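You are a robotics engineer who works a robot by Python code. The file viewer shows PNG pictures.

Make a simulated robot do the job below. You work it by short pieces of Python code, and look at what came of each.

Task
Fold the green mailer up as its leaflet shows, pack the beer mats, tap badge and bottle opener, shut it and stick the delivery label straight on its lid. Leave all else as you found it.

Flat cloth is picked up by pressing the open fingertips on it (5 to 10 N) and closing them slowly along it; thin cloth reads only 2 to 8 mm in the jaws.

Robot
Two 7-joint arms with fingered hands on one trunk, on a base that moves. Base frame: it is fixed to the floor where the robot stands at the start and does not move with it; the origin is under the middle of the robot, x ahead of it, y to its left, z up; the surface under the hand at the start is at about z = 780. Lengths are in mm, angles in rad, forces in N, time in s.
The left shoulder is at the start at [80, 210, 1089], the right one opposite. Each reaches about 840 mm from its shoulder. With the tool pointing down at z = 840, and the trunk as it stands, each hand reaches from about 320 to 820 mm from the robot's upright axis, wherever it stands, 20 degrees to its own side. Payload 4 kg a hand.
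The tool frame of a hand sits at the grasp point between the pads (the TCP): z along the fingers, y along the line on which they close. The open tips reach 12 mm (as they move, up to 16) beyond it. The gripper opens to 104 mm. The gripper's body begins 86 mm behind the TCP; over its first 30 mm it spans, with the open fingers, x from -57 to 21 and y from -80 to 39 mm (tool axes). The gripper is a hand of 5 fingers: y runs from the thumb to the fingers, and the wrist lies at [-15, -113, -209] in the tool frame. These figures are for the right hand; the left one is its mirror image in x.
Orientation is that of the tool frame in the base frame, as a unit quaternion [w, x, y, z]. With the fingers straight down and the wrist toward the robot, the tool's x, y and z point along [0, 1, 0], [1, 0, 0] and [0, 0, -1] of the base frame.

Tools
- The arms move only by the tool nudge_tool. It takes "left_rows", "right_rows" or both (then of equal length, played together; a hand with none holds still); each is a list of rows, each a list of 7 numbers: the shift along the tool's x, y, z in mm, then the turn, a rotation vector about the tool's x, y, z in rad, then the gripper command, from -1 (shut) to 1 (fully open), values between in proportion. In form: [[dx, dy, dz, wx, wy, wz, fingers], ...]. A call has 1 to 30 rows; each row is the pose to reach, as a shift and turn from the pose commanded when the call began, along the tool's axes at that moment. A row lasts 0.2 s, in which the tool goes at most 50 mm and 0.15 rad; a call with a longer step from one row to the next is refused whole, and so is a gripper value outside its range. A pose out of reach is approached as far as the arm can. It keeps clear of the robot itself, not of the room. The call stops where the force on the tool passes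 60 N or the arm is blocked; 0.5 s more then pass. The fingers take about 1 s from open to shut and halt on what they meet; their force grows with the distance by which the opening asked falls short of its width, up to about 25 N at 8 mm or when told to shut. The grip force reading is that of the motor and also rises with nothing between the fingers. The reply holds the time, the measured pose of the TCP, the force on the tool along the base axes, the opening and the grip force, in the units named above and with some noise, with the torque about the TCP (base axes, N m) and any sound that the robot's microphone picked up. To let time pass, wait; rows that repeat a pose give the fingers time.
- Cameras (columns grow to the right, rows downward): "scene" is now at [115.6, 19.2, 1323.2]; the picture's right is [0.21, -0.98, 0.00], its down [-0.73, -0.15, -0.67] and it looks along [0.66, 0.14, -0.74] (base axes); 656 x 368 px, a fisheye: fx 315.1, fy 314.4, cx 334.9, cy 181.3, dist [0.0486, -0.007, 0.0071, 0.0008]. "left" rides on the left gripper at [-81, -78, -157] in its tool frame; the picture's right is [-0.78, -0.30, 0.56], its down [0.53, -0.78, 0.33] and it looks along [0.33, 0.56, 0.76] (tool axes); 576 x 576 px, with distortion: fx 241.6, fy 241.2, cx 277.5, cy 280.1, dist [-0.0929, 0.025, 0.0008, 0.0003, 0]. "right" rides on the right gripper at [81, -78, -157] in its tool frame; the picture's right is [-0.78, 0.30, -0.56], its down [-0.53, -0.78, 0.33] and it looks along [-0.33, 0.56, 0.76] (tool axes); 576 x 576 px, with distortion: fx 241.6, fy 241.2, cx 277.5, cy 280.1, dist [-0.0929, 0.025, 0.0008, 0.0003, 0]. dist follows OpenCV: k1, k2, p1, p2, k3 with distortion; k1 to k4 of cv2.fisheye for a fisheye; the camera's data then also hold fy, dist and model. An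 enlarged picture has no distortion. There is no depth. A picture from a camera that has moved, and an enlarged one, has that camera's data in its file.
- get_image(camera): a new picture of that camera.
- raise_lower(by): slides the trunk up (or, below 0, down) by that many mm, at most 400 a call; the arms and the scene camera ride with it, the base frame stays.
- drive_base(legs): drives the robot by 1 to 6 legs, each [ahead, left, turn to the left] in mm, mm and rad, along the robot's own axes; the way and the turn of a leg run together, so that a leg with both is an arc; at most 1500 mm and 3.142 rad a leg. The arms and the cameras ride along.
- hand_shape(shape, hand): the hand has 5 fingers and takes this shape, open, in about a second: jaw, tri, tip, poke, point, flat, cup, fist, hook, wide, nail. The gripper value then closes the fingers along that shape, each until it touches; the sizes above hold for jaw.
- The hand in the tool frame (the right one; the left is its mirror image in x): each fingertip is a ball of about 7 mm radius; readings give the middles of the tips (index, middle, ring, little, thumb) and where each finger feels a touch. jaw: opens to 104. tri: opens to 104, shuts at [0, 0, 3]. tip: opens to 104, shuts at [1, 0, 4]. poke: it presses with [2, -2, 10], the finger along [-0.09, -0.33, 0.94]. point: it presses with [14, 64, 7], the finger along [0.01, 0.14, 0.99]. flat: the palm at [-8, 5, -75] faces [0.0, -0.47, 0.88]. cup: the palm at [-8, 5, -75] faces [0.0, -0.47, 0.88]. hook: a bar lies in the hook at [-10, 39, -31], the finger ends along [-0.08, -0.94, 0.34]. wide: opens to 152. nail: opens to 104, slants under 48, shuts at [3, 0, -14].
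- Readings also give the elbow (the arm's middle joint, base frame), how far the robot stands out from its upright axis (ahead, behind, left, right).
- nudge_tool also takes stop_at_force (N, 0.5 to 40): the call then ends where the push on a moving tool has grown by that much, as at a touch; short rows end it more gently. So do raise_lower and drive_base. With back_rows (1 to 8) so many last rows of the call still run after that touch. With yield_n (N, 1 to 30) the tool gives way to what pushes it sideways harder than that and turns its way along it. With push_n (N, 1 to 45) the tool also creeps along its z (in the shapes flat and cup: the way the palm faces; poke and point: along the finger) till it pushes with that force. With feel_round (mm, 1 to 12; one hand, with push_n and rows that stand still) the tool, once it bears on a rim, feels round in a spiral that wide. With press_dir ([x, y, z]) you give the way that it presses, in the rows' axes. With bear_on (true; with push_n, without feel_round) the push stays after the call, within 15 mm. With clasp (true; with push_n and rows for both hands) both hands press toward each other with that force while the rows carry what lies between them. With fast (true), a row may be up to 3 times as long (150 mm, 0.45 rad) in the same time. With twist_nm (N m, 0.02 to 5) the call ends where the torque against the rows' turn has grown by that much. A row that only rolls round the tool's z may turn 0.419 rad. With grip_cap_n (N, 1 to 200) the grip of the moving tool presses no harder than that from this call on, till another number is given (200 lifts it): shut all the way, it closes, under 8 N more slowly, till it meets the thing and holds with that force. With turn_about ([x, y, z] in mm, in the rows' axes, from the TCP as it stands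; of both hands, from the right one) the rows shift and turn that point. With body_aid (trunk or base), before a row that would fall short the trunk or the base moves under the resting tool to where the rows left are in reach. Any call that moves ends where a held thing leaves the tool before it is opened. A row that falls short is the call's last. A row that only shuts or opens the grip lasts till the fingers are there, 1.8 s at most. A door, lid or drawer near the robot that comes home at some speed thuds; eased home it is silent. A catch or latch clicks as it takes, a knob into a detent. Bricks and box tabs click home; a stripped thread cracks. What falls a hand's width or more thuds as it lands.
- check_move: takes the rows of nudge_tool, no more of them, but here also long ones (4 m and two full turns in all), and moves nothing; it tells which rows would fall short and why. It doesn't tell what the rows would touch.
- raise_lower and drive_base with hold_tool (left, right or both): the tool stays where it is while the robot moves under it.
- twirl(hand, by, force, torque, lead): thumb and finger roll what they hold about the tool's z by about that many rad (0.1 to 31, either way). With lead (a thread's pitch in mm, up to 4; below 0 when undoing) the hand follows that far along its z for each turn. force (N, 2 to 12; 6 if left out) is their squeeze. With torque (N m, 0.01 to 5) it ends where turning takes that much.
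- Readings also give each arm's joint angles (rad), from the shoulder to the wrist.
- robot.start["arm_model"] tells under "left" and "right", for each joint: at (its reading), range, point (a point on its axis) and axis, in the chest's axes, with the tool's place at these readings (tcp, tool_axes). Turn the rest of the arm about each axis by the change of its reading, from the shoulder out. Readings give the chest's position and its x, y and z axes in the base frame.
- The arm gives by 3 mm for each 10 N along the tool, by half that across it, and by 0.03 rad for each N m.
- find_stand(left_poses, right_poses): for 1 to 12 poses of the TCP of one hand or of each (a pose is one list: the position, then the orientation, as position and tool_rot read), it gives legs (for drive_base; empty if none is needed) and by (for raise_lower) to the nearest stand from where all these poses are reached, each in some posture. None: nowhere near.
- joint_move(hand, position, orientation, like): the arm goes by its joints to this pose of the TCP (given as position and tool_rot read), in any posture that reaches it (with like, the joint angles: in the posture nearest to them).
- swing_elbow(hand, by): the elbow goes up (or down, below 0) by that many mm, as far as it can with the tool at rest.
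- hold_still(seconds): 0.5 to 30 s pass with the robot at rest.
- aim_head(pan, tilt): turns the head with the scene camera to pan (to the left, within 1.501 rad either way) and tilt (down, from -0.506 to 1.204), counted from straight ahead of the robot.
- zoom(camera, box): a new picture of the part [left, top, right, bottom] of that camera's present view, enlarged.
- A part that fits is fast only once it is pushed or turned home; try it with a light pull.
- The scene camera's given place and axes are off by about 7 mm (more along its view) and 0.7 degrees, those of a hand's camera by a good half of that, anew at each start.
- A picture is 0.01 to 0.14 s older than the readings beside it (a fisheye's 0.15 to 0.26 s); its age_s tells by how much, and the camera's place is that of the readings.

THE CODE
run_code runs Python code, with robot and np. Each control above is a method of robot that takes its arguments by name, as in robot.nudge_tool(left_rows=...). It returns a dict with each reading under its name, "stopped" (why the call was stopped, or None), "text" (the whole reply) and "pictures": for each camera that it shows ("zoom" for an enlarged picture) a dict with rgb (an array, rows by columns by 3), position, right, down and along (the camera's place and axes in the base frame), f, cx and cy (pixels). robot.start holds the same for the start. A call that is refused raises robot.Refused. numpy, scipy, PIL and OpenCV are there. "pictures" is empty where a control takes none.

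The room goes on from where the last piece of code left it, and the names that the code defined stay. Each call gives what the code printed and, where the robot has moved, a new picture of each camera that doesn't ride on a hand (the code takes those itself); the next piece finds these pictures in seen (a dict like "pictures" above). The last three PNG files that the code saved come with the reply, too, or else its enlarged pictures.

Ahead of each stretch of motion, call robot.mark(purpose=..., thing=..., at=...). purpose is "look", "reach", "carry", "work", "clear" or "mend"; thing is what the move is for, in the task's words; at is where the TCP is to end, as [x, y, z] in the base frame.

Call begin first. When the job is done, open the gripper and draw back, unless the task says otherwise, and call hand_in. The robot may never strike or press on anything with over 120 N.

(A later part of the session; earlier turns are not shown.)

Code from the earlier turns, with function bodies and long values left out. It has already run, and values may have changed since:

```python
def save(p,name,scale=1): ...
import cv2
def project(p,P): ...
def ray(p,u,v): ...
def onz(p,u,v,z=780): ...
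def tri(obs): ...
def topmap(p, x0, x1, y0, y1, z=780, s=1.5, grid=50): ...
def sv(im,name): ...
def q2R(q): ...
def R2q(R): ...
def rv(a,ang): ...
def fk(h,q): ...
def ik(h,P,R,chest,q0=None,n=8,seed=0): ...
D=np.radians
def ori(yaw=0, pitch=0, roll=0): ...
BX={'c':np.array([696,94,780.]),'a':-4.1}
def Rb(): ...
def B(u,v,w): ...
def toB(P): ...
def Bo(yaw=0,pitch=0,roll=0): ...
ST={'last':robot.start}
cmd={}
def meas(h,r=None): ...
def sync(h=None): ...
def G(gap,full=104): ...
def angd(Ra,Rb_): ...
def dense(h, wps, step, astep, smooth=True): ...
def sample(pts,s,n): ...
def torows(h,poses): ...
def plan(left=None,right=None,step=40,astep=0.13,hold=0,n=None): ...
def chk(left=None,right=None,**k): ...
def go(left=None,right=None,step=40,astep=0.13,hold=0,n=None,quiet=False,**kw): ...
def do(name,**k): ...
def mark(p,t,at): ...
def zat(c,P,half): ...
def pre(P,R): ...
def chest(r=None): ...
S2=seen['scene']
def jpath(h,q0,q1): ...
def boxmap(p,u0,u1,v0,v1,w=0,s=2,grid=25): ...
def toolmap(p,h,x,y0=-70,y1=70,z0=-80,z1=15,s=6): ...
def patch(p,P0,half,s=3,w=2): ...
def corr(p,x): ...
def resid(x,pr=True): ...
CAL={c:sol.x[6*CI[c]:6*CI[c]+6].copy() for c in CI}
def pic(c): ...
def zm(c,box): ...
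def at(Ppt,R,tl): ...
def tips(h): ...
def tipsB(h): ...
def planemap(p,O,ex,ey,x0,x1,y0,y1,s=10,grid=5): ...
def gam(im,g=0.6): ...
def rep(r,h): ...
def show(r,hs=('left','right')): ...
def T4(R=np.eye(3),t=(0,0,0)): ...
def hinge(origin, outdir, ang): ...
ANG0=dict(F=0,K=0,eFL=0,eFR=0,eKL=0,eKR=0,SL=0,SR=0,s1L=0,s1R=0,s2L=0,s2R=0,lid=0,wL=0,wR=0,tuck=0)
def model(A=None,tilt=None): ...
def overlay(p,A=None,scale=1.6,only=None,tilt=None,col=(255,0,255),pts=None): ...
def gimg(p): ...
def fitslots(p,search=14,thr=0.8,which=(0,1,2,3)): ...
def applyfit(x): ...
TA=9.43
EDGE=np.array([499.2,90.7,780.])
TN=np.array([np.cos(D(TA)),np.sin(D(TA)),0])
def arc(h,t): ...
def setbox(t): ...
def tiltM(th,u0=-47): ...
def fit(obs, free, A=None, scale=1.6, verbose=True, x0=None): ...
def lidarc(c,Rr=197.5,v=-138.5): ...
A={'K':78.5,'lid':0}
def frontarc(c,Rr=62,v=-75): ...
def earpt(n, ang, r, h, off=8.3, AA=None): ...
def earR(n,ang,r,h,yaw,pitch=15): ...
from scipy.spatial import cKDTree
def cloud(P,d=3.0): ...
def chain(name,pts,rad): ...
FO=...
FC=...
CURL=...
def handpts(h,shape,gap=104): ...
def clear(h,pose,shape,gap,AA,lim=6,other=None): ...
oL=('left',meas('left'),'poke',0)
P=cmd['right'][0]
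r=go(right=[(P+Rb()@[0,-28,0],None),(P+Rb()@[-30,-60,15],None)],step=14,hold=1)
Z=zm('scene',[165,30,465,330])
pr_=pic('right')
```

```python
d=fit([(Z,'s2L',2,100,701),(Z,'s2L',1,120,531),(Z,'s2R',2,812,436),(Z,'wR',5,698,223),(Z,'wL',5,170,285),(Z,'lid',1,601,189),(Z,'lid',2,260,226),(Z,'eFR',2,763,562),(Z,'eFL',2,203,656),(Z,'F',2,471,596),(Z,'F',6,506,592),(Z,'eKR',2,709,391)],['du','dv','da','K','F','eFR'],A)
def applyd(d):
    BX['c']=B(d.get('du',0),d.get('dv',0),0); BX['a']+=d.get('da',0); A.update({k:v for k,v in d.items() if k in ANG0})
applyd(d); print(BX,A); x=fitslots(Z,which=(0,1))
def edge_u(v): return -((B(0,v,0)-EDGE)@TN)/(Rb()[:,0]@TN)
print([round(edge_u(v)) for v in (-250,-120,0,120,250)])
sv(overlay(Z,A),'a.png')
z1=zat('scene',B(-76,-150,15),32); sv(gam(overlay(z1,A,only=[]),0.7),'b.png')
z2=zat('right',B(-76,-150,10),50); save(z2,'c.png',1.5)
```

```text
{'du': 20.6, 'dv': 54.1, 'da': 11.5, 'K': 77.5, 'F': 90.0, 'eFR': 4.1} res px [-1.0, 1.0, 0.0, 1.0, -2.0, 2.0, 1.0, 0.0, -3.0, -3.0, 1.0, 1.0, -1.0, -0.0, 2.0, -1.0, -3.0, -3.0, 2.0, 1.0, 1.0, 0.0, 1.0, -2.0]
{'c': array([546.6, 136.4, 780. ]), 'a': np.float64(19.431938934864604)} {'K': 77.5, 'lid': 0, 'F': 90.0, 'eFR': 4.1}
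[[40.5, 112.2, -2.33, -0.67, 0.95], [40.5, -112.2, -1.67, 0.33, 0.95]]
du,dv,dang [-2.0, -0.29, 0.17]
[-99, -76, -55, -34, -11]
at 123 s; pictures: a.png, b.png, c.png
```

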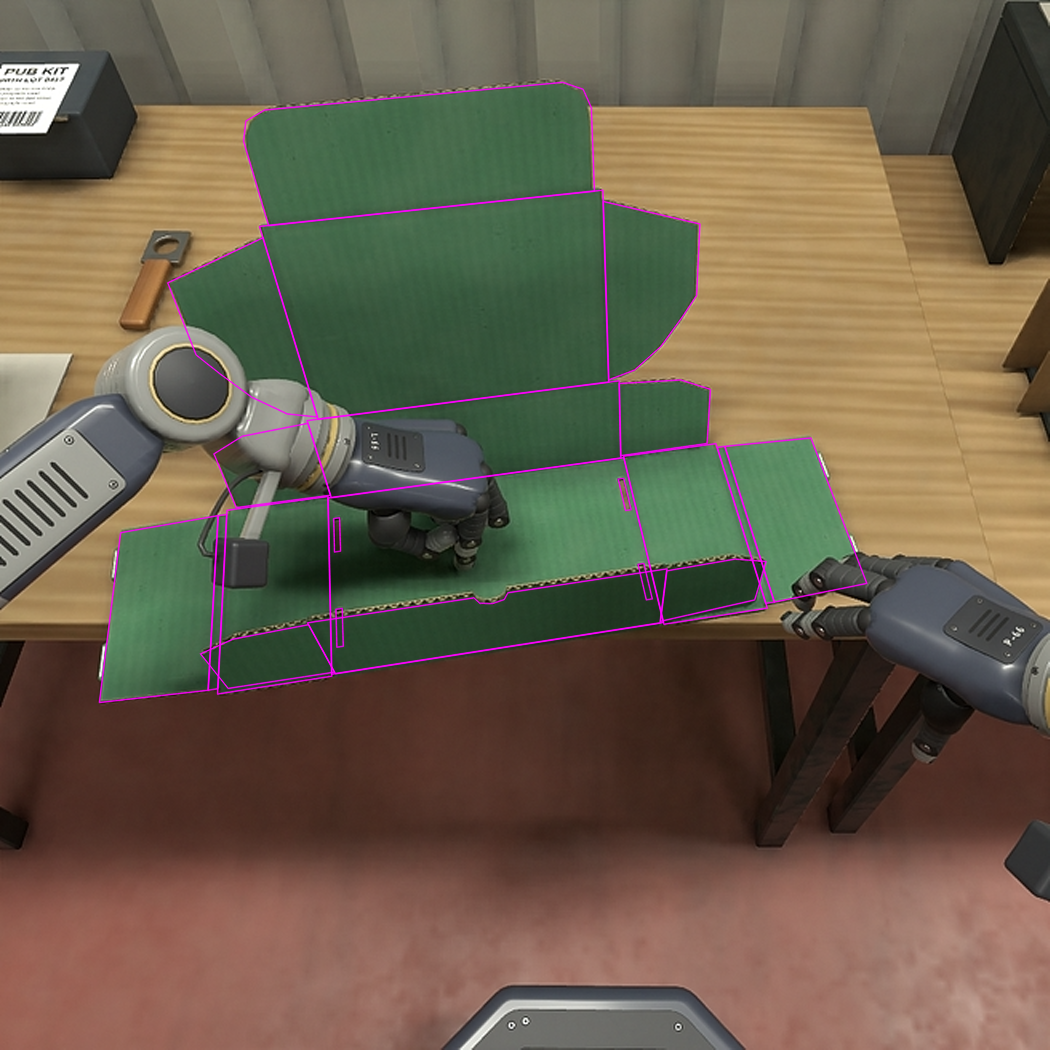

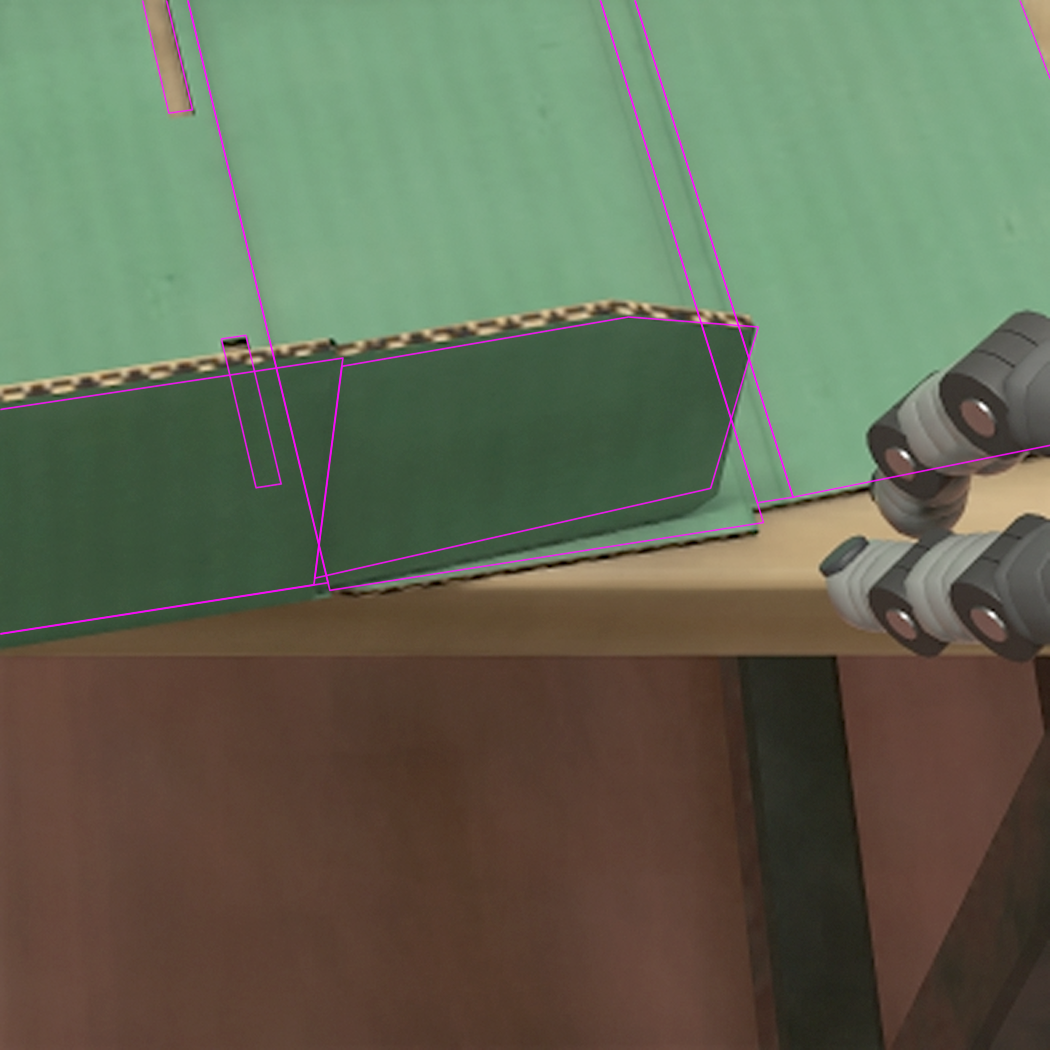

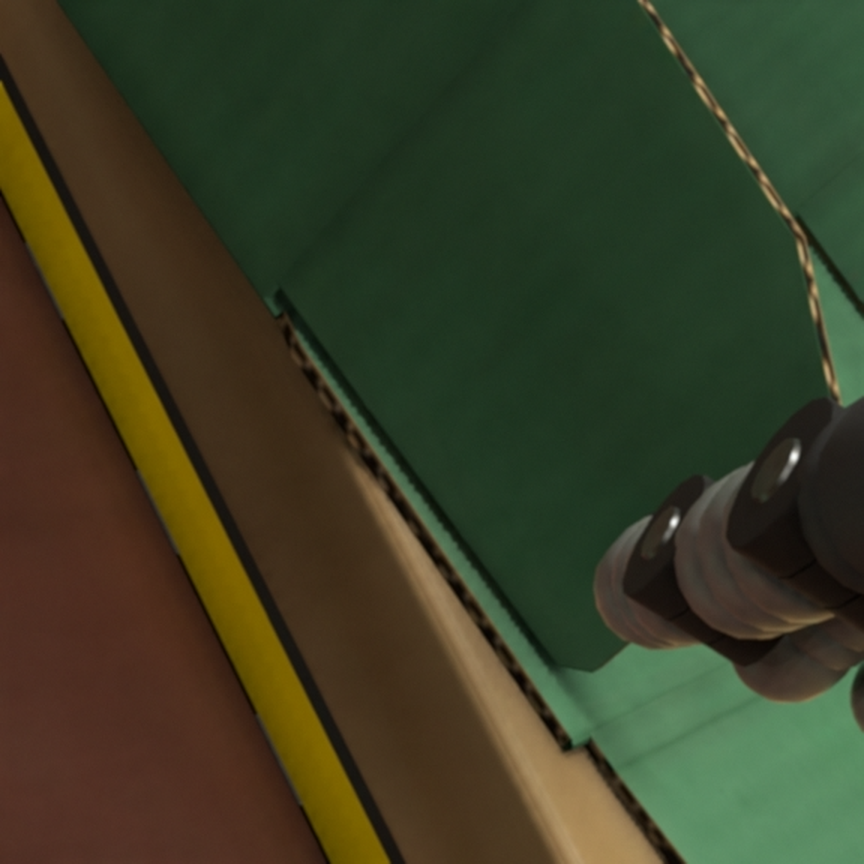

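```python
BX['c']=B(-1,0,0); A['F']=91.5
PT=np.array([14,63,0.])
def earP(h,n,ang,r,hh,yaw,pitch):
    s=1 if h=='right' else -1; R=Bo(yaw*s,pitch); return (at(earpt(n,ang,r,hh),R,PT*[s,1,1]),R)
def fe(h,a): return earP(h,'eFR' if h=='right' else 'eFL',a,np.interp(a,[0,70],[58,52]),np.interp(a,[22,70],[13,46]),np.interp(a,[0,120],[5,55]),np.interp(a,[0,60],[8,10]))
oL=('left',meas('left'),'poke',0); print(toB(meas('left')[0]))
for a in (-12,0,20,40,60,90,120): print('eFR',a,clear('right',fe('right',a),'point',0,dict(A,eFR=max(a,4)),other=oL))
sync('right')
r=do('hand_shape',shape='point',hand='right'); print(r['right_fingertips']); PT=np.array(r['right_fingertips'][0])
chk(right=[fe('right',a) for a in (-14,0,20,40,60,90,120)],step=50,astep=0.15)
```

```text
[-2.  12.4 11.1]
eFR -12 
eFR 0 idx/eFR:4
eFR 20 idx/eFR:0 idx/SR:5
eFR 40 idx/eFR:0
eFR 60 idx/eFR:0
eFR 90 idx/eFR:0
eFR 120 idx/eFR:0
[[12.5, 59.7, 2.4], [-10.0, -8.5, -51.9], [-25.9, -9.6, -60.5], [-37.1, -10.7, -61.0], [18.4, 36.6, -23.4]]
every row is in reach
right fingertips at the last pose, as now bent (base frame): [[553.0, 37.0, 825.0], [554.0, -43.0, 866.0], [568.0, -50.0, 874.0], [579.0, -54.0, 875.0], [540.0, 11.0, 845.0]]
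at 125 s; pictures: scene
```

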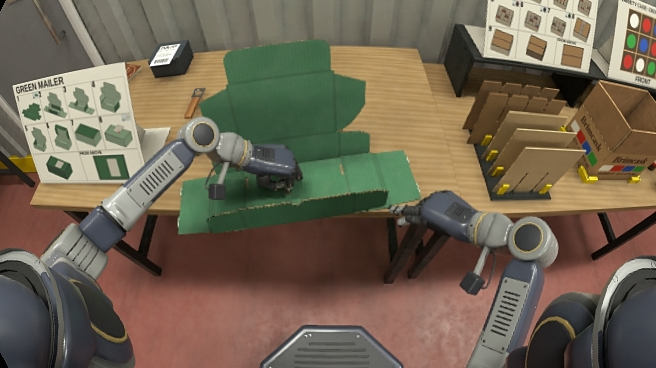

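```python
def handpts(h,shape,gap=104):
    t=gap/104; F={k:np.array(FC[k])*(1-t)+np.array(FO[k])*t for k in FO}
    if shape in('poke','point','tip','nail'): F.update(CURL)
    if shape=='poke': F['idx']=[(10,28,-78),(7,17,-36),(5,7,-14),(3.4,0,3)]; F['th']=[(0,-38,-90),(5,-38,-58),(8,-24,-32),(6,-3,-41)]
    if shape=='point': F['idx']=[(10,28,-78),(11,52,-40),(12,57,-17),(12.5,59.7,2.4)]; F['th']=[(0,-35,-90),(12,-15,-55),(17,13,-33),(18.4,36.6,-23.4)]
    out=[]
    for k in F: out+=chain(k,F[k],[20,12,9,7] if k=='th' else [11,9,8.5,7])
    for x in (8,-15,-40): out+=chain('palm',[(x,22,-85),(x*0.6-6,-25,-115),(x*0.3-10,-62,-145)],[15,20,26])
    out+=chain('wrist',[(-15,-65,-148),(-15,-113,-209)],[35,48])+chain('cam',[(20,-80,-165),(81,-78,-157),(88,-90,-172)],[10,22,24])
    s=np.array([-1 if h=='left' else 1,1,1])
    return [o[0] for o in out],np.array([o[1]*s for o in out]),np.array([o[2] for o in out])
sync('right')
mark('reach','green mailer front right ear',fe('right',-8)[0])
p=fe('right',-16)
r=go(right=[(p[0]+Rb()@[-8,0,22],p[1]),p,fe('right',-6)],step=25,hold=1)
mark('work','green mailer front right ear',fe('right',120)[0])
r=go(right=[fe('right',a) for a in np.linspace(2,50,7)],step=6,stop_at_force=6); show(r,['left'])
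Z=zm('scene',[260,110,440,290]); sv(overlay(Z,dict(A,eFR=50)),'a.png')
```

```text
t 126.6 stopped: 
  right B [-149.6 -189.8    7.4] F_B [-0.4  0.1 -0.3] T [0.02, -0.03, 0.03] gap 0.1 gf 0.0 elbow [  60. -208.  908.] q [ 0.23 -0.45 -0.28  2.18  0.1  -0.99 -0.32]
   touch None meanF None idx,thumb [ -92.4 -171.9   12.2] [-124.1 -170.7   37.7] []
   {'left_still pressing with': 22}
t 129.9 stopped: 
  right B [ -87.6 -193.1   22.9] F_B [-0.6 -0.9  1.3] T [0.01, -0.04, -0.07] gap 0.1 gf 0.0 elbow [ 161. -216.  873.] q [ 0.21 -0.09 -0.15  2.    0.5  -1.27 -0.69]
   touch [[17.9, 68.7, 4.7], None, None, None, None] meanF None idx,thumb [ -38.  -153.4   34.3] [ -71.4 -166.5   53.9] []
   {'left_still pressing with': 22}
t 129.9 stopped: 
  left B [-2.  12.1 11.1] F_B [ 1.7  8.  24.2] T [0.01, 0.12, -0.05] gap 0.0 gf 0.0 elbow [238. 421. 982.] q [ 0.92  0.91 -1.55  1.45  1.61 -1.04 -1.07]
   touch [[-6.3, -0.2, 9.4], None, None, None, None] meanF None idx,thumb [-5.  15.6  9. ] [-7.  22.6 50.9] []
   {'left_still pressing with': 22}
at 130 s; pictures: scene, a.png
```

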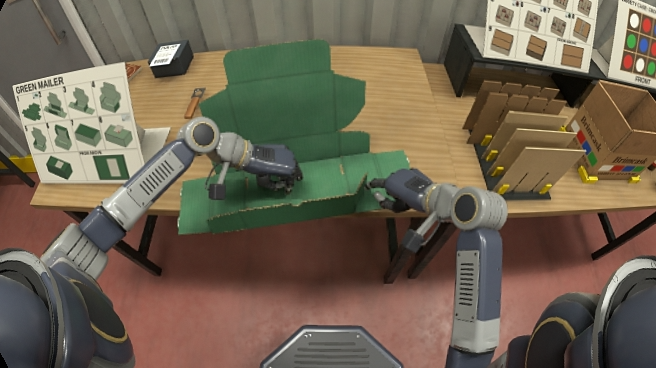

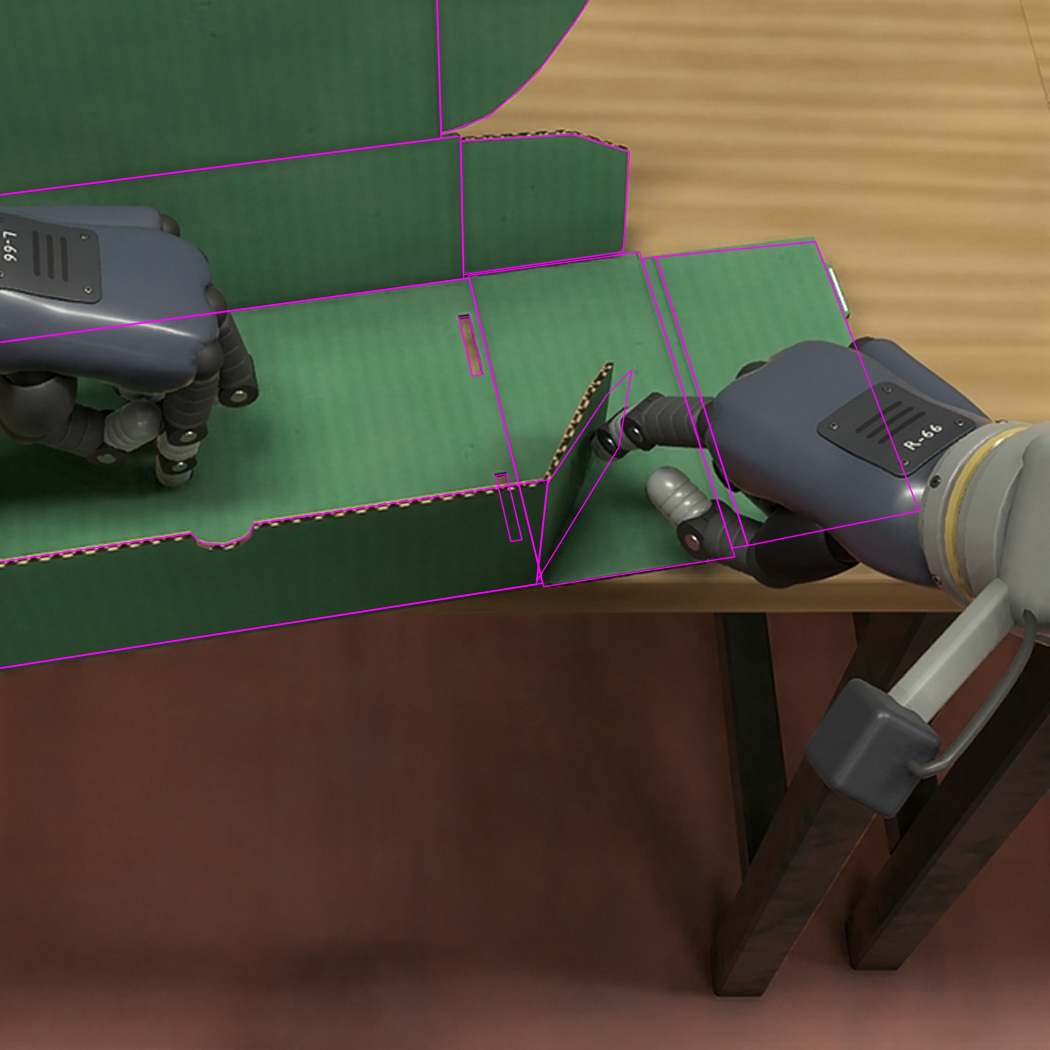

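```python
r=go(right=[fe('right',a) for a in np.linspace(58,115,7)],step=9,hold=2); print(r['right_fingertips'][0])
Z=zm('scene',[260,110,440,290]); sv(overlay(Z,dict(A,eFR=120)),'a.png')
def ke(h,a): return earP(h,'eKR' if h=='right' else 'eKL',a,np.interp(a,[0,80],[60,54]),np.interp(a,[0,90],[44,42]),np.interp(a,[0,120],[45,50]),np.interp(a,[0,120],[6,10]))
for a in (-14,0,20,40,60,90,120): print('eKR',a,clear('right',ke('right',a),'point',0,dict(A,eFR=84,eKR=max(a+4,0)),other=oL))
```

```text
t 132.0 stopped: 
  right B [ -49.9 -155.1   36.3] F_B [ 0.9 -1.4  0.9] T [-0.03, 0.0, -0.01] gap 0.1 gf 0.0 elbow [ 252. -223.  872.] q [ 0.18  0.22 -0.19  1.74  0.75 -1.51 -0.97]
   touch [[18.2, 70.2, 4.7], None, None, None, None] meanF [ 0.5 -0.2 -0.2] idx,thumb [-21.9 -96.4  47.1] [ -47.5 -124.2   67.5] []
   {'left_still pressing with': 22}
[13.2, 64.6, 0.1]
eKR -14 idx/eKR:4 th/eKR:-2
eKR 0 idx/eKR:-4
eKR 20 idx/eKR:-2 th/eKR:4
eKR 40 idx/eKR:0
eKR 60 idx/eKR:3
eKR 90 idx/eKR:4
eKR 120 idx/eKR:4
at 132 s; pictures: scene, a.png
```

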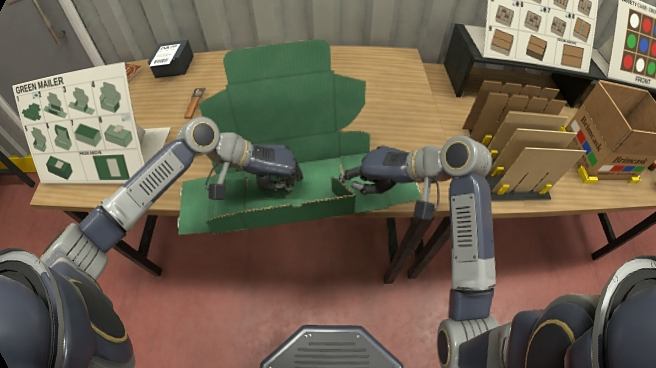

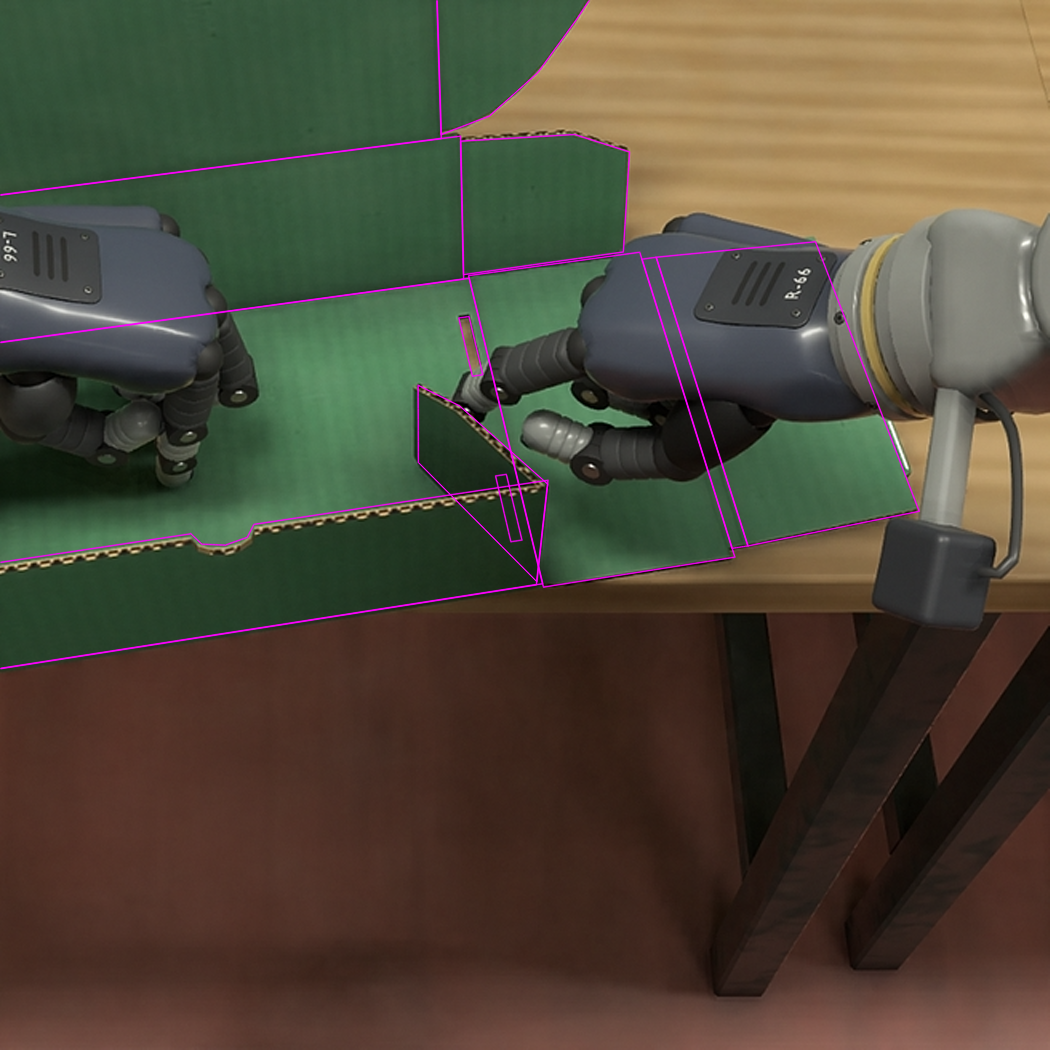

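```python
PT=np.array([13.2,64.6,0.1])
S2c=corr(S2,CAL['scene']); Sc=pic('scene')
def crop(p,box,s=5):
    im=p['rgb'][box[1]:box[3],box[0]:box[2]].astype(np.uint8); return cv2.resize(im,None,fx=s,fy=s,interpolation=cv2.INTER_CUBIC)
sv(np.concatenate([crop(S2c,[460,100,610,250]),crop(Sc,[450,60,600,210])],1),'a.png')
```

```text
at 132 s; pictures: a.png
```

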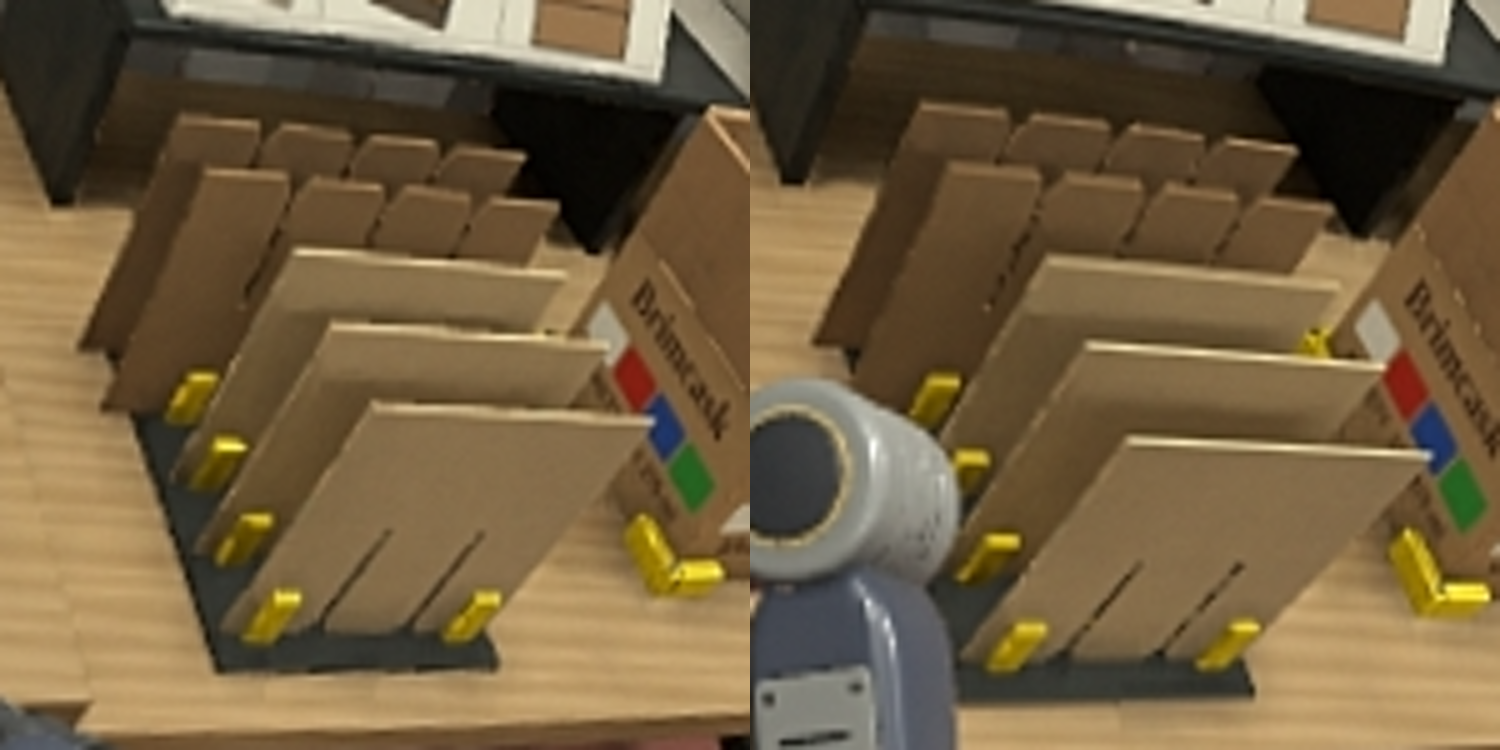

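```python
def toT(P): return rv([0,0,1],-D(TA))@(np.asarray(P)-EDGE)
for a,b in [((373,403),(1128,438)),((332,323),(1087,342)),((295,250),(1048,257)),((205,170),(950,165)),((180,117),(920,103)),((226,630),(968,660)),((80,345),(815,340)),((497,667),(1253,695))]:
    X,e=tri([(S2c,460+(a[0]+.5)/5-.5,100+(a[1]+.5)/5-.5),(Sc,450+(b[0]-750+.5)/5-.5,60+(b[1]+.5)/5-.5)]); print(toT(X),e)
def ke(h,a): return earP(h,'eKR' if h=='right' else 'eKL',a,np.interp(a,[0,80],[59,54]),np.interp(a,[0,90],[45,42]),50,np.interp(a,[0,120],[6,10]))
Rk=Bo(50,6)
Wk=[(at(B(-12,-140,50),Rk,PT),Rk),(at(B(50,-203,48),Rk,PT),Rk),(at(B(104,-204,47),Rk,PT),Rk),ke('right',-12)]
for p in Wk+[ke('right',a) for a in (0,40,80,120)]: print(toT(p[0]+p[1]@[-15,-113,-209]),clear('right',p,'point',0,dict(A,eFR=84)))
chk(right=Wk+[ke('right',a) for a in (0,40,80,120)],step=50,astep=0.15)
```

```text
[  72.9 -455.6  145.7] [0.4, 0.4]
[ 141.4 -467.6  132.3] [0.1, 0.1]
[ 200.4 -470.6  129.2] [0.2, 0.2]
[ 265.4 -439.1  127.7] [0.1, 0.1]
[ 321.8 -444.2  122.6] [0.7, 0.7]
[  76.3 -460.5  -40.8] [0.3, 0.3]
[ 323.7 -443.9  -67.2] [0.2, 0.2]
[  62.8 -658.   -59.7] [0.1, 0.1]
[  -9.  -288.8  239.4] 
[  63.  -340.1  237.4] 
[ 116.3 -331.7  236.4] 
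[ 112.9 -299.9  229.9] idx/eKR:1 th/eKR:0
[ 101.8 -304.9  232.5] idx/eKR:-9
[  60.7 -305.   234.8] 
[  31.9 -281.8  233.5] 
[  24.1 -248.4  228.1] 
every row is in reach
right fingertips at the last pose, as now bent (base frame): [[611.0, 58.0, 832.0], [604.0, -25.0, 876.0], [617.0, -34.0, 881.0], [628.0, -39.0, 885.0], [594.0, 24.0, 852.0]]
at 132 s; pictures: scene
```

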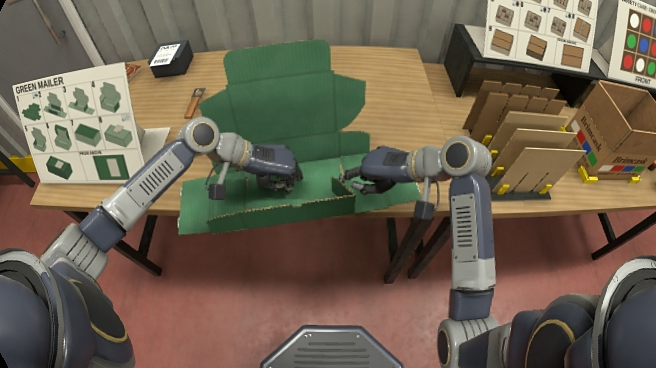

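```python
def ke(h,a): return earP(h,'eKR' if h=='right' else 'eKL',a,np.interp(a,[0,80],[60,54]),np.interp(a,[20,80],[28,42]),np.interp(a,[20,120],[62,50]),np.interp(a,[0,120],[6,10]))
Rk=Bo(62,6)
Wk=[(at(B(-12,-140,48),Bo(56,9),PT),Bo(56,9)),(at(B(50,-203,38),Rk,PT),Rk),(at(B(100,-203,30),Rk,PT),Rk),ke('right',-10)]
for a in (-10,0,20,40,80,120): print(a,clear('right',ke('right',a),'point',0,dict(A,eFR=84,eKR=max(a,0))))
mark('reach','green mailer back right ear',Wk[-1][0])
r=go(right=Wk,step=24,quiet=True)
mark('work','green mailer back right ear',ke('right',120)[0])
r=go(right=[ke('right',a) for a in np.linspace(0,45,7)],step=6,stop_at_force=6)
if not r['stopped']: r=go(right=[ke('right',a) for a in np.linspace(54,120,8)],step=9,hold=2)
Z=zm('scene',[260,110,440,290]); sv(overlay(Z,dict(A,eFR=84,eKR=120)),'a.png')
```

```text
-10 idx/eKR:-3 th/eKR:3
0 idx/eKR:-8
20 idx/eKR:-6
40 idx/eKR:-2
80 idx/eKR:4
120 idx/eKR:4
t 137.3 stopped: 
  right B [  29.7 -222.6   31.3] F_B [ 0.5 -0.8 -0.2] T [0.01, 0.03, -0.07] gap 96.0 gf 0.1 elbow [ 350. -228.  908.] q [ 0.22  0.57 -0.14  1.27  0.82 -1.58 -1.19]
   touch [[21.1, 62.4, -17.7], None, None, None, None] meanF None idx,thumb [  49.2 -162.9   38.7] [  29.2 -190.4   61.2] []
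   {'left_still pressing with': 22}
t 139.7 stopped: 
  right B [   4.3 -152.1   40.4] F_B [-0.4 -0.4 -0.2] T [0.01, -0.01, 0.02] gap 0.1 gf 0.0 elbow [ 298. -213.  882.] q [ 0.1   0.37 -0.17  1.57  0.73 -1.43 -0.91]
   touch [[19.0, 68.4, 5.1], None, None, None, None] meanF [ 0.1 -1.   0.5] idx,thumb [ 33.7 -95.4  51.2] [   8.3 -121.5   71.6] []
   {'left_still pressing with': 22}
at 140 s; pictures: scene, a.png
```

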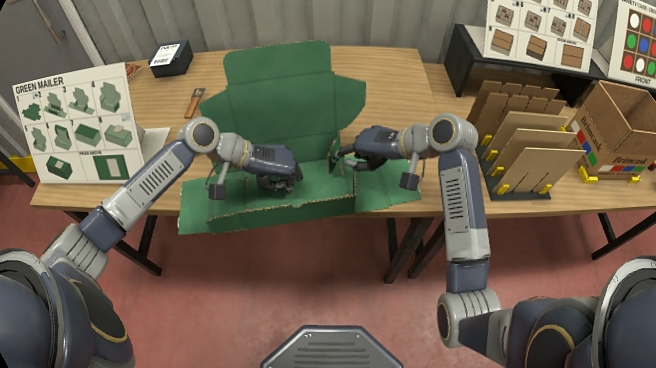

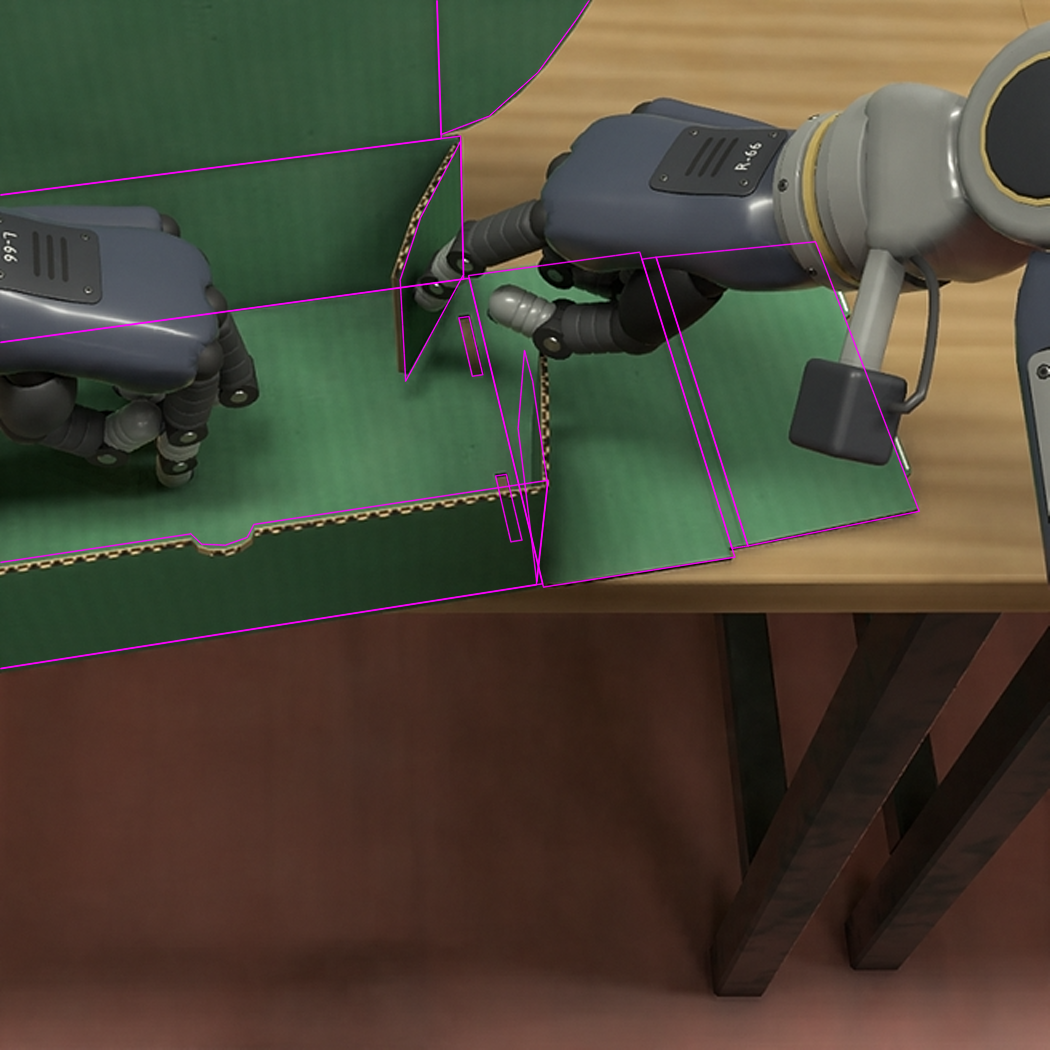

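```python
A.update(eFR=76,eKR=80,F=90)
RI_=np.array([3.4,0.1,3.2]); RH=Bo(72,8)
hold=(at(B(2,-48,9),RH,RI_),RH); print(clear('right',hold,'poke',0,A))
def feL(a): return earP('left','eFL',a,np.interp(a,[0,70],[58,52]),np.interp(a,[22,70],[13,46]),np.interp(a,[0,120],[22,58]),np.interp(a,[0,60],[10,10]))
oR=('right',hold,'poke',0)
for a in (-12,0,20,40,60,90,124): print('eFL',a,clear('left',feL(a),'point',0,dict(A,eFL=max(a,0)),other=oR))
for a in (-10,0,40,80,125): print('eKL',a,clear('left',ke('left',a),'point',0,dict(A,eFL=80,eKL=max(a,0)),other=oR), (ke('left',a)[0]+ke('left',a)[1]@[15,-113,-209]))
p=feL(-16)
chk(left=[(cmd['left'][0]+[0,0,95],None),(p[0]+[0,0,85],p[1]),p]+[feL(a) for a in (0,40,80,124)]+[ke('left',a) for a in (-10,40,80,125)],step=50,astep=0.15)
```

```text
idx/base:0 idx/table:2
eFL -12 
eFL 0 idx/eFL:4
eFL 20 idx/eFL:5 idx/SL:2
eFL 40 idx/eFL:5
eFL 60 idx/eFL:5
eFL 90 idx/eFL:4
eFL 124 idx/eFL:3
eKL -10 idx/eKL:-3 th/eKL:3 [455.8 488.4 993.7]
eKL 0 idx/eKL:-8 [445.5 487.3 995.9]
eKL 40 idx/eKL:-2 [ 404.9  462.  1004.2]
eKL 80 idx/eKL:4 [ 381.7  416.5 1013.2]
eKL 125 idx/eKL:4 [ 383.2  366.8 1007.7]
every row is in reach
left fingertips at the last pose, as now bent (base frame): [[498.0, 281.0, 809.0], [497.0, 295.0, 858.0], [502.0, 311.0, 865.0], [505.0, 323.0, 872.0], [491.0, 282.0, 852.0]]
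at 140 s; pictures: scene
```

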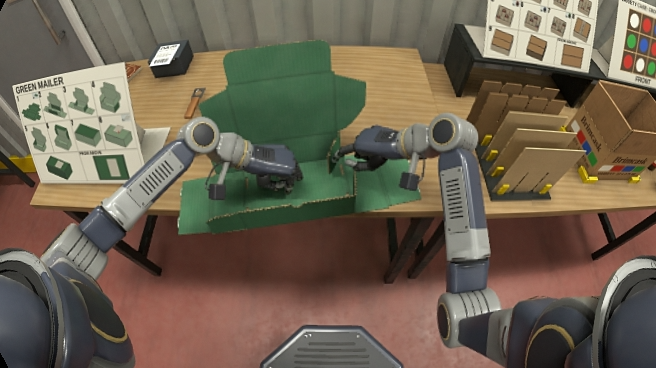

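```python
mark('clear','green mailer right ears, swap hands',B(2,-70,100))
Rk=Bo(55,10)
Rw=[(at(B(28,-135,58),Rk,PT),Rk),(at(B(25,-140,105),Rk,PT),Rk),(B(-5,-110,115),RH)]
PTL=PT*[-1,1,1]; p=feL(-18)
Lw=[(cmd['left'][0]+[0,0,50],None),(cmd['left'][0]+Rb()@[0,25,100],None),(B(-130,190,105),Bo(-35,10))]
r=go(Lw,Rw,quiet=True)
r=do('hand_shape',shape='poke',hand='right'); r=do('hand_shape',shape='point',hand='left'); show(r); sync()
mark('reach','green mailer bottom (hold) and front left ear',p[0])
r=go([(p[0]+Rb()@[-6,0,35],p[1]),p],[(at(B(2,-52,95),RH,RI_),RH),(at(B(2,-48,18),RH,RI_),RH)],step=35,hold=1); print(r['left_fingertips'][0])
Z=zm('scene',[175,90,435,350]); x=fitslots(Z); sv(overlay(Z,A),'a.png')
```

```text
!! off left [ 1.1  4.6 -8.3] 0.011
t 146.4 stopped: 
  left B [-127.3  194.1   96.6] F_B [0.7 0.6 0.3] T [0.01, 0.01, 0.01] gap 0.0 gf 0.1 elbow [  -3.  462. 1216.] q [ 1.87  1.67 -2.3   2.39  0.43 -0.26  0.75]
   touch None meanF None idx,thumb [-85.8 147.4 105.6] [-114.1  161.9  128.7] []
  right B [  -5.6 -108.9  114.5] F_B [ 0.3 -0.9  0.3] T [0.01, -0.02, 0.03] gap 0.0 gf 0.0 elbow [ 364. -204.  914.] q [ 0.05  0.62 -0.23  1.51  0.89 -1.72 -0.96]
   touch None meanF None idx,thumb [  -8.2 -108.4  111. ] [ -14.3 -115.   154.5] []
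!! off left [ 9.6 -0.8 58.6] 0.088
!! off right [ 0.3 -4.4 68.1] 0.009
t 147.3 stopped: 
  left B [-147.6  200.8   61.5] F_B [0.6 0.6 0.2] T [-0.01, -0.01, 0.0] gap 0.0 gf 0.1 elbow [  -2.  464. 1200.] q [ 1.87  1.62 -2.55  2.4  -0.35 -0.39  1.44]
   touch None meanF None idx,thumb [-101.3  162.8   68.8] [-132.3  173.5   93.4] []
  right B [  3.9 -53.8  89.3] F_B [ 0.9 -0.3 -0.3] T [-0.01, 0.0, 0.0] gap 0.0 gf 0.0 elbow [ 363. -189.  912.] q [-0.06  0.62 -0.27  1.44  0.85 -1.59 -0.9 ]
   touch None meanF None idx,thumb [  1.3 -53.3  85.8] [ -4.2 -59.9 129.4] []
   {'left hand out of reach, approached as far as the arm can': 'row 2 (row 2: joint 1, 3 at its end (1 is at the shoulder); short by 11.0 mm and 0.035 rad)'}
[-12.8, 58.9, 2.3]
[[40.5, 112.2, -0.0, 0.33, 0.97]]
at 147 s; pictures: scene, a.png
```

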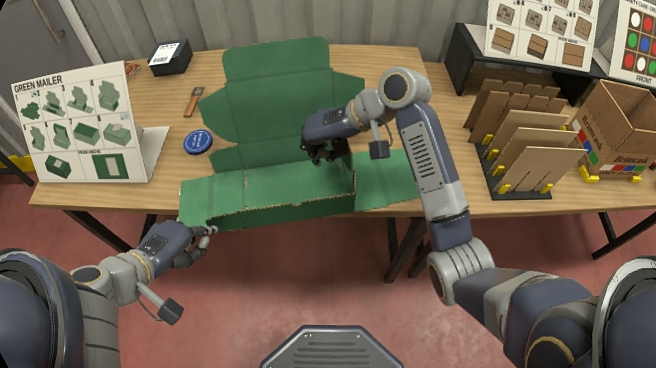

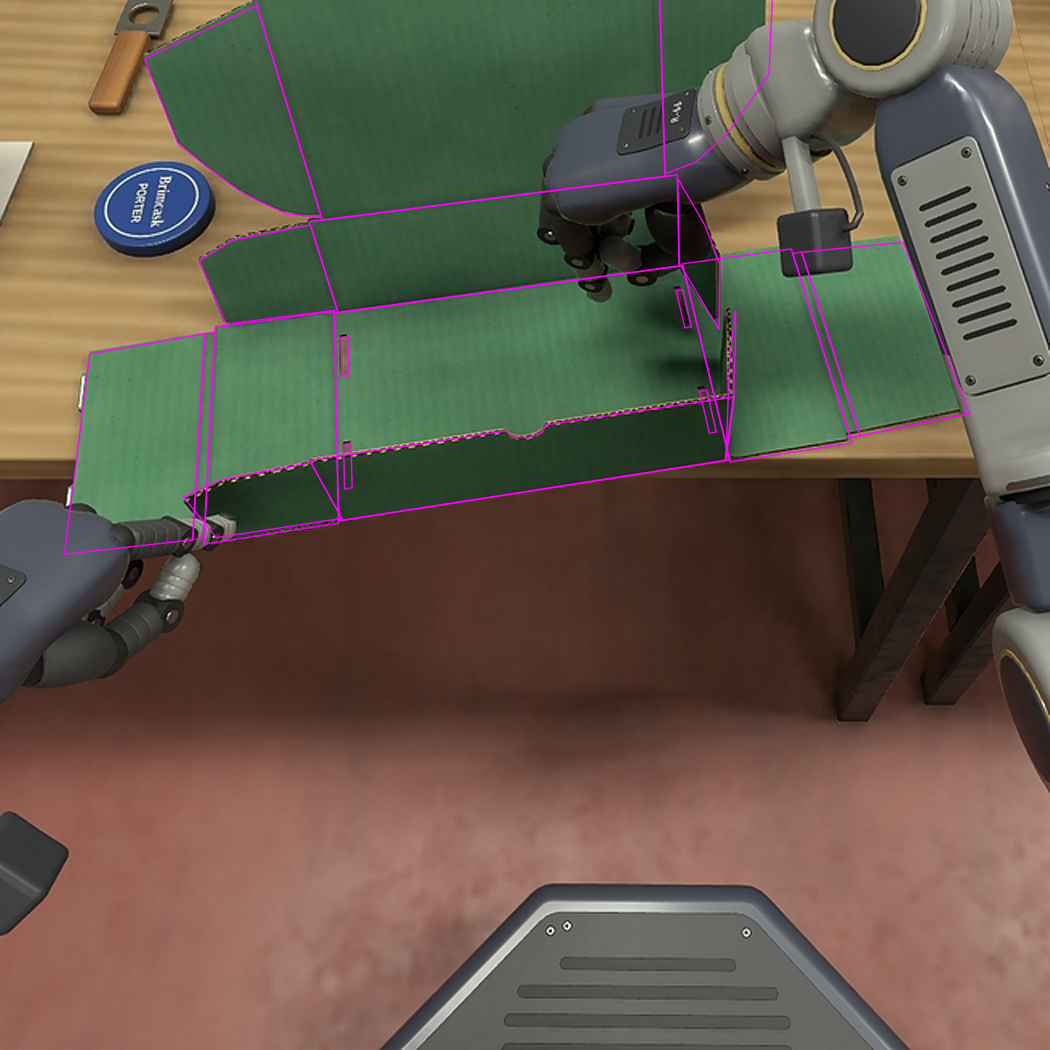

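```python
x,y,hd=ST['last']['robot x, y, heading']; tgt=B(-522,10,0); leg=rv([0,0,1],-hd)@(tgt-[x,y,780]); print(leg,D(BX['a'])-hd)
mark('reach','green mailer front left ear',feL(-18)[0])
r=do('drive_base',legs=[[float(leg[0]),float(leg[1]),float(D(BX['a'])-hd)]],hold_tool='both'); show(r); print(r['robot x, y, heading'])
o=ik('left',*feL(-18),chest(),q0=np.array([0.2,-0.3,-0.2,2.1,0,-1.0,0.3]),n=4)
for s in o: print(round(s[0],1),np.round(s[2],2).tolist(),s[3])
```

```text
[-45.5  -0.5   0. ] 0.1841513144598673
t 149.6 stopped: 
  left B [-146.4  197.5   59.9] F_B [ 0.2 -0.4  0.3] T [-0.01, -0.02, -0.01] gap 0.0 gf 0.1 elbow [  27.  489. 1196.] q [ 1.29  1.63 -2.34  2.25 -0.02 -0.5   1.5 ]
   touch None meanF None idx,thumb [-100.1  159.6   67.2] [-131.1  170.3   91.9] []
  right B [  3.9 -56.3  88.5] F_B [-0.  -0.6  0.4] T [0.01, -0.03, 0.01] gap 0.0 gf 0.1 elbow [ 352. -171.  908.] q [ 0.11  0.63 -0.19  1.42  0.83 -1.64 -0.95]
   touch None meanF None idx,thumb [  1.3 -55.8  85. ] [ -4.5 -62.5 128.6] []
[50.7, -31.6, 0.336]
0.0 [-0.15, -0.41, 0.37, 2.14, 0.6, -1.06, -0.62] [-74.7 162.2 895.4]
0.0 [0.27, -0.37, 0.08, 2.14, -2.56, 1.15, 2.37] [-46.5 120.6 891. ]
31.8 [1.87, 0.9, -2.15, 2.04, -2.26, 0.66, 3.0] [-97.6 380.2 986.2]
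68.8 [0.1, -0.51, -0.26, 2.2, 2.86, 0.89, 3.0] [-91.7 130.9 910.3]
68.8 [0.1, -0.51, -0.26, 2.2, 2.86, 0.89, 3.0] [-91.7 130.9 910.3]
at 150 s; pictures: scene
```

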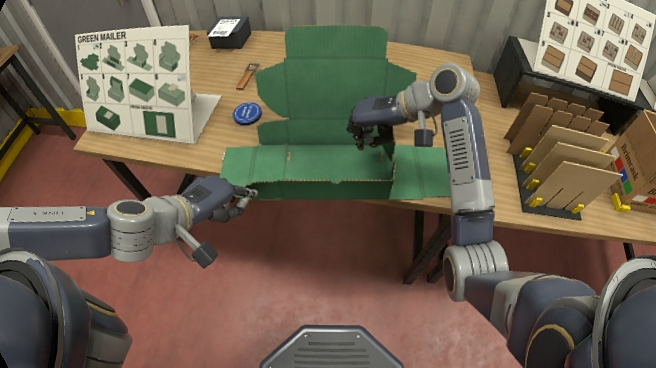

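```python
Z=zm('scene',[195,60,455,320]); x=fitslots(Z)
def feL(a): return earP('left','eFL',a,np.interp(a,[0,70],[58,52]),np.interp(a,[22,70],[13.5,46]),np.interp(a,[0,120],[40,60]),8)
for a in (-12,0,20,40,60,90,124): print('eFL',a,clear('left',feL(a),'point',0,dict(A,eFL=max(a,0)),other=oR))
p=feL(-18)
RkL=Bo(-62,6)
WkL=[(at(B(-12,140,48),Bo(-60,8),PTL),Bo(-60,8)),(at(B(50,203,38),RkL,PTL),RkL),(at(B(100,203,30),RkL,PTL),RkL),ke('left',-10)]
chk(left=[(p[0]+Rb()@[-6,0,35],p[1]),p]+[feL(a) for a in (0,40,80,124)]+WkL+[ke('left',a) for a in (40,80,125)],step=50,astep=0.15)
```

```text
[[40.5, 112.2, -0.0, -0.0, 0.97]]
eFL -12 
eFL 0 idx/eFL:3
eFL 20 idx/eFL:4 idx/SL:3
eFL 40 idx/eFL:5
eFL 60 idx/eFL:5
eFL 90 idx/eFL:4
eFL 124 idx/eFL:3
every row is in reach
left fingertips at the last pose, as now bent (base frame): [[546.0, 238.0, 829.0], [493.0, 296.0, 877.0], [497.0, 311.0, 882.0], [504.0, 322.0, 886.0], [516.0, 251.0, 854.0]]
at 150 s; pictures: scene, 240_zoom.png
```

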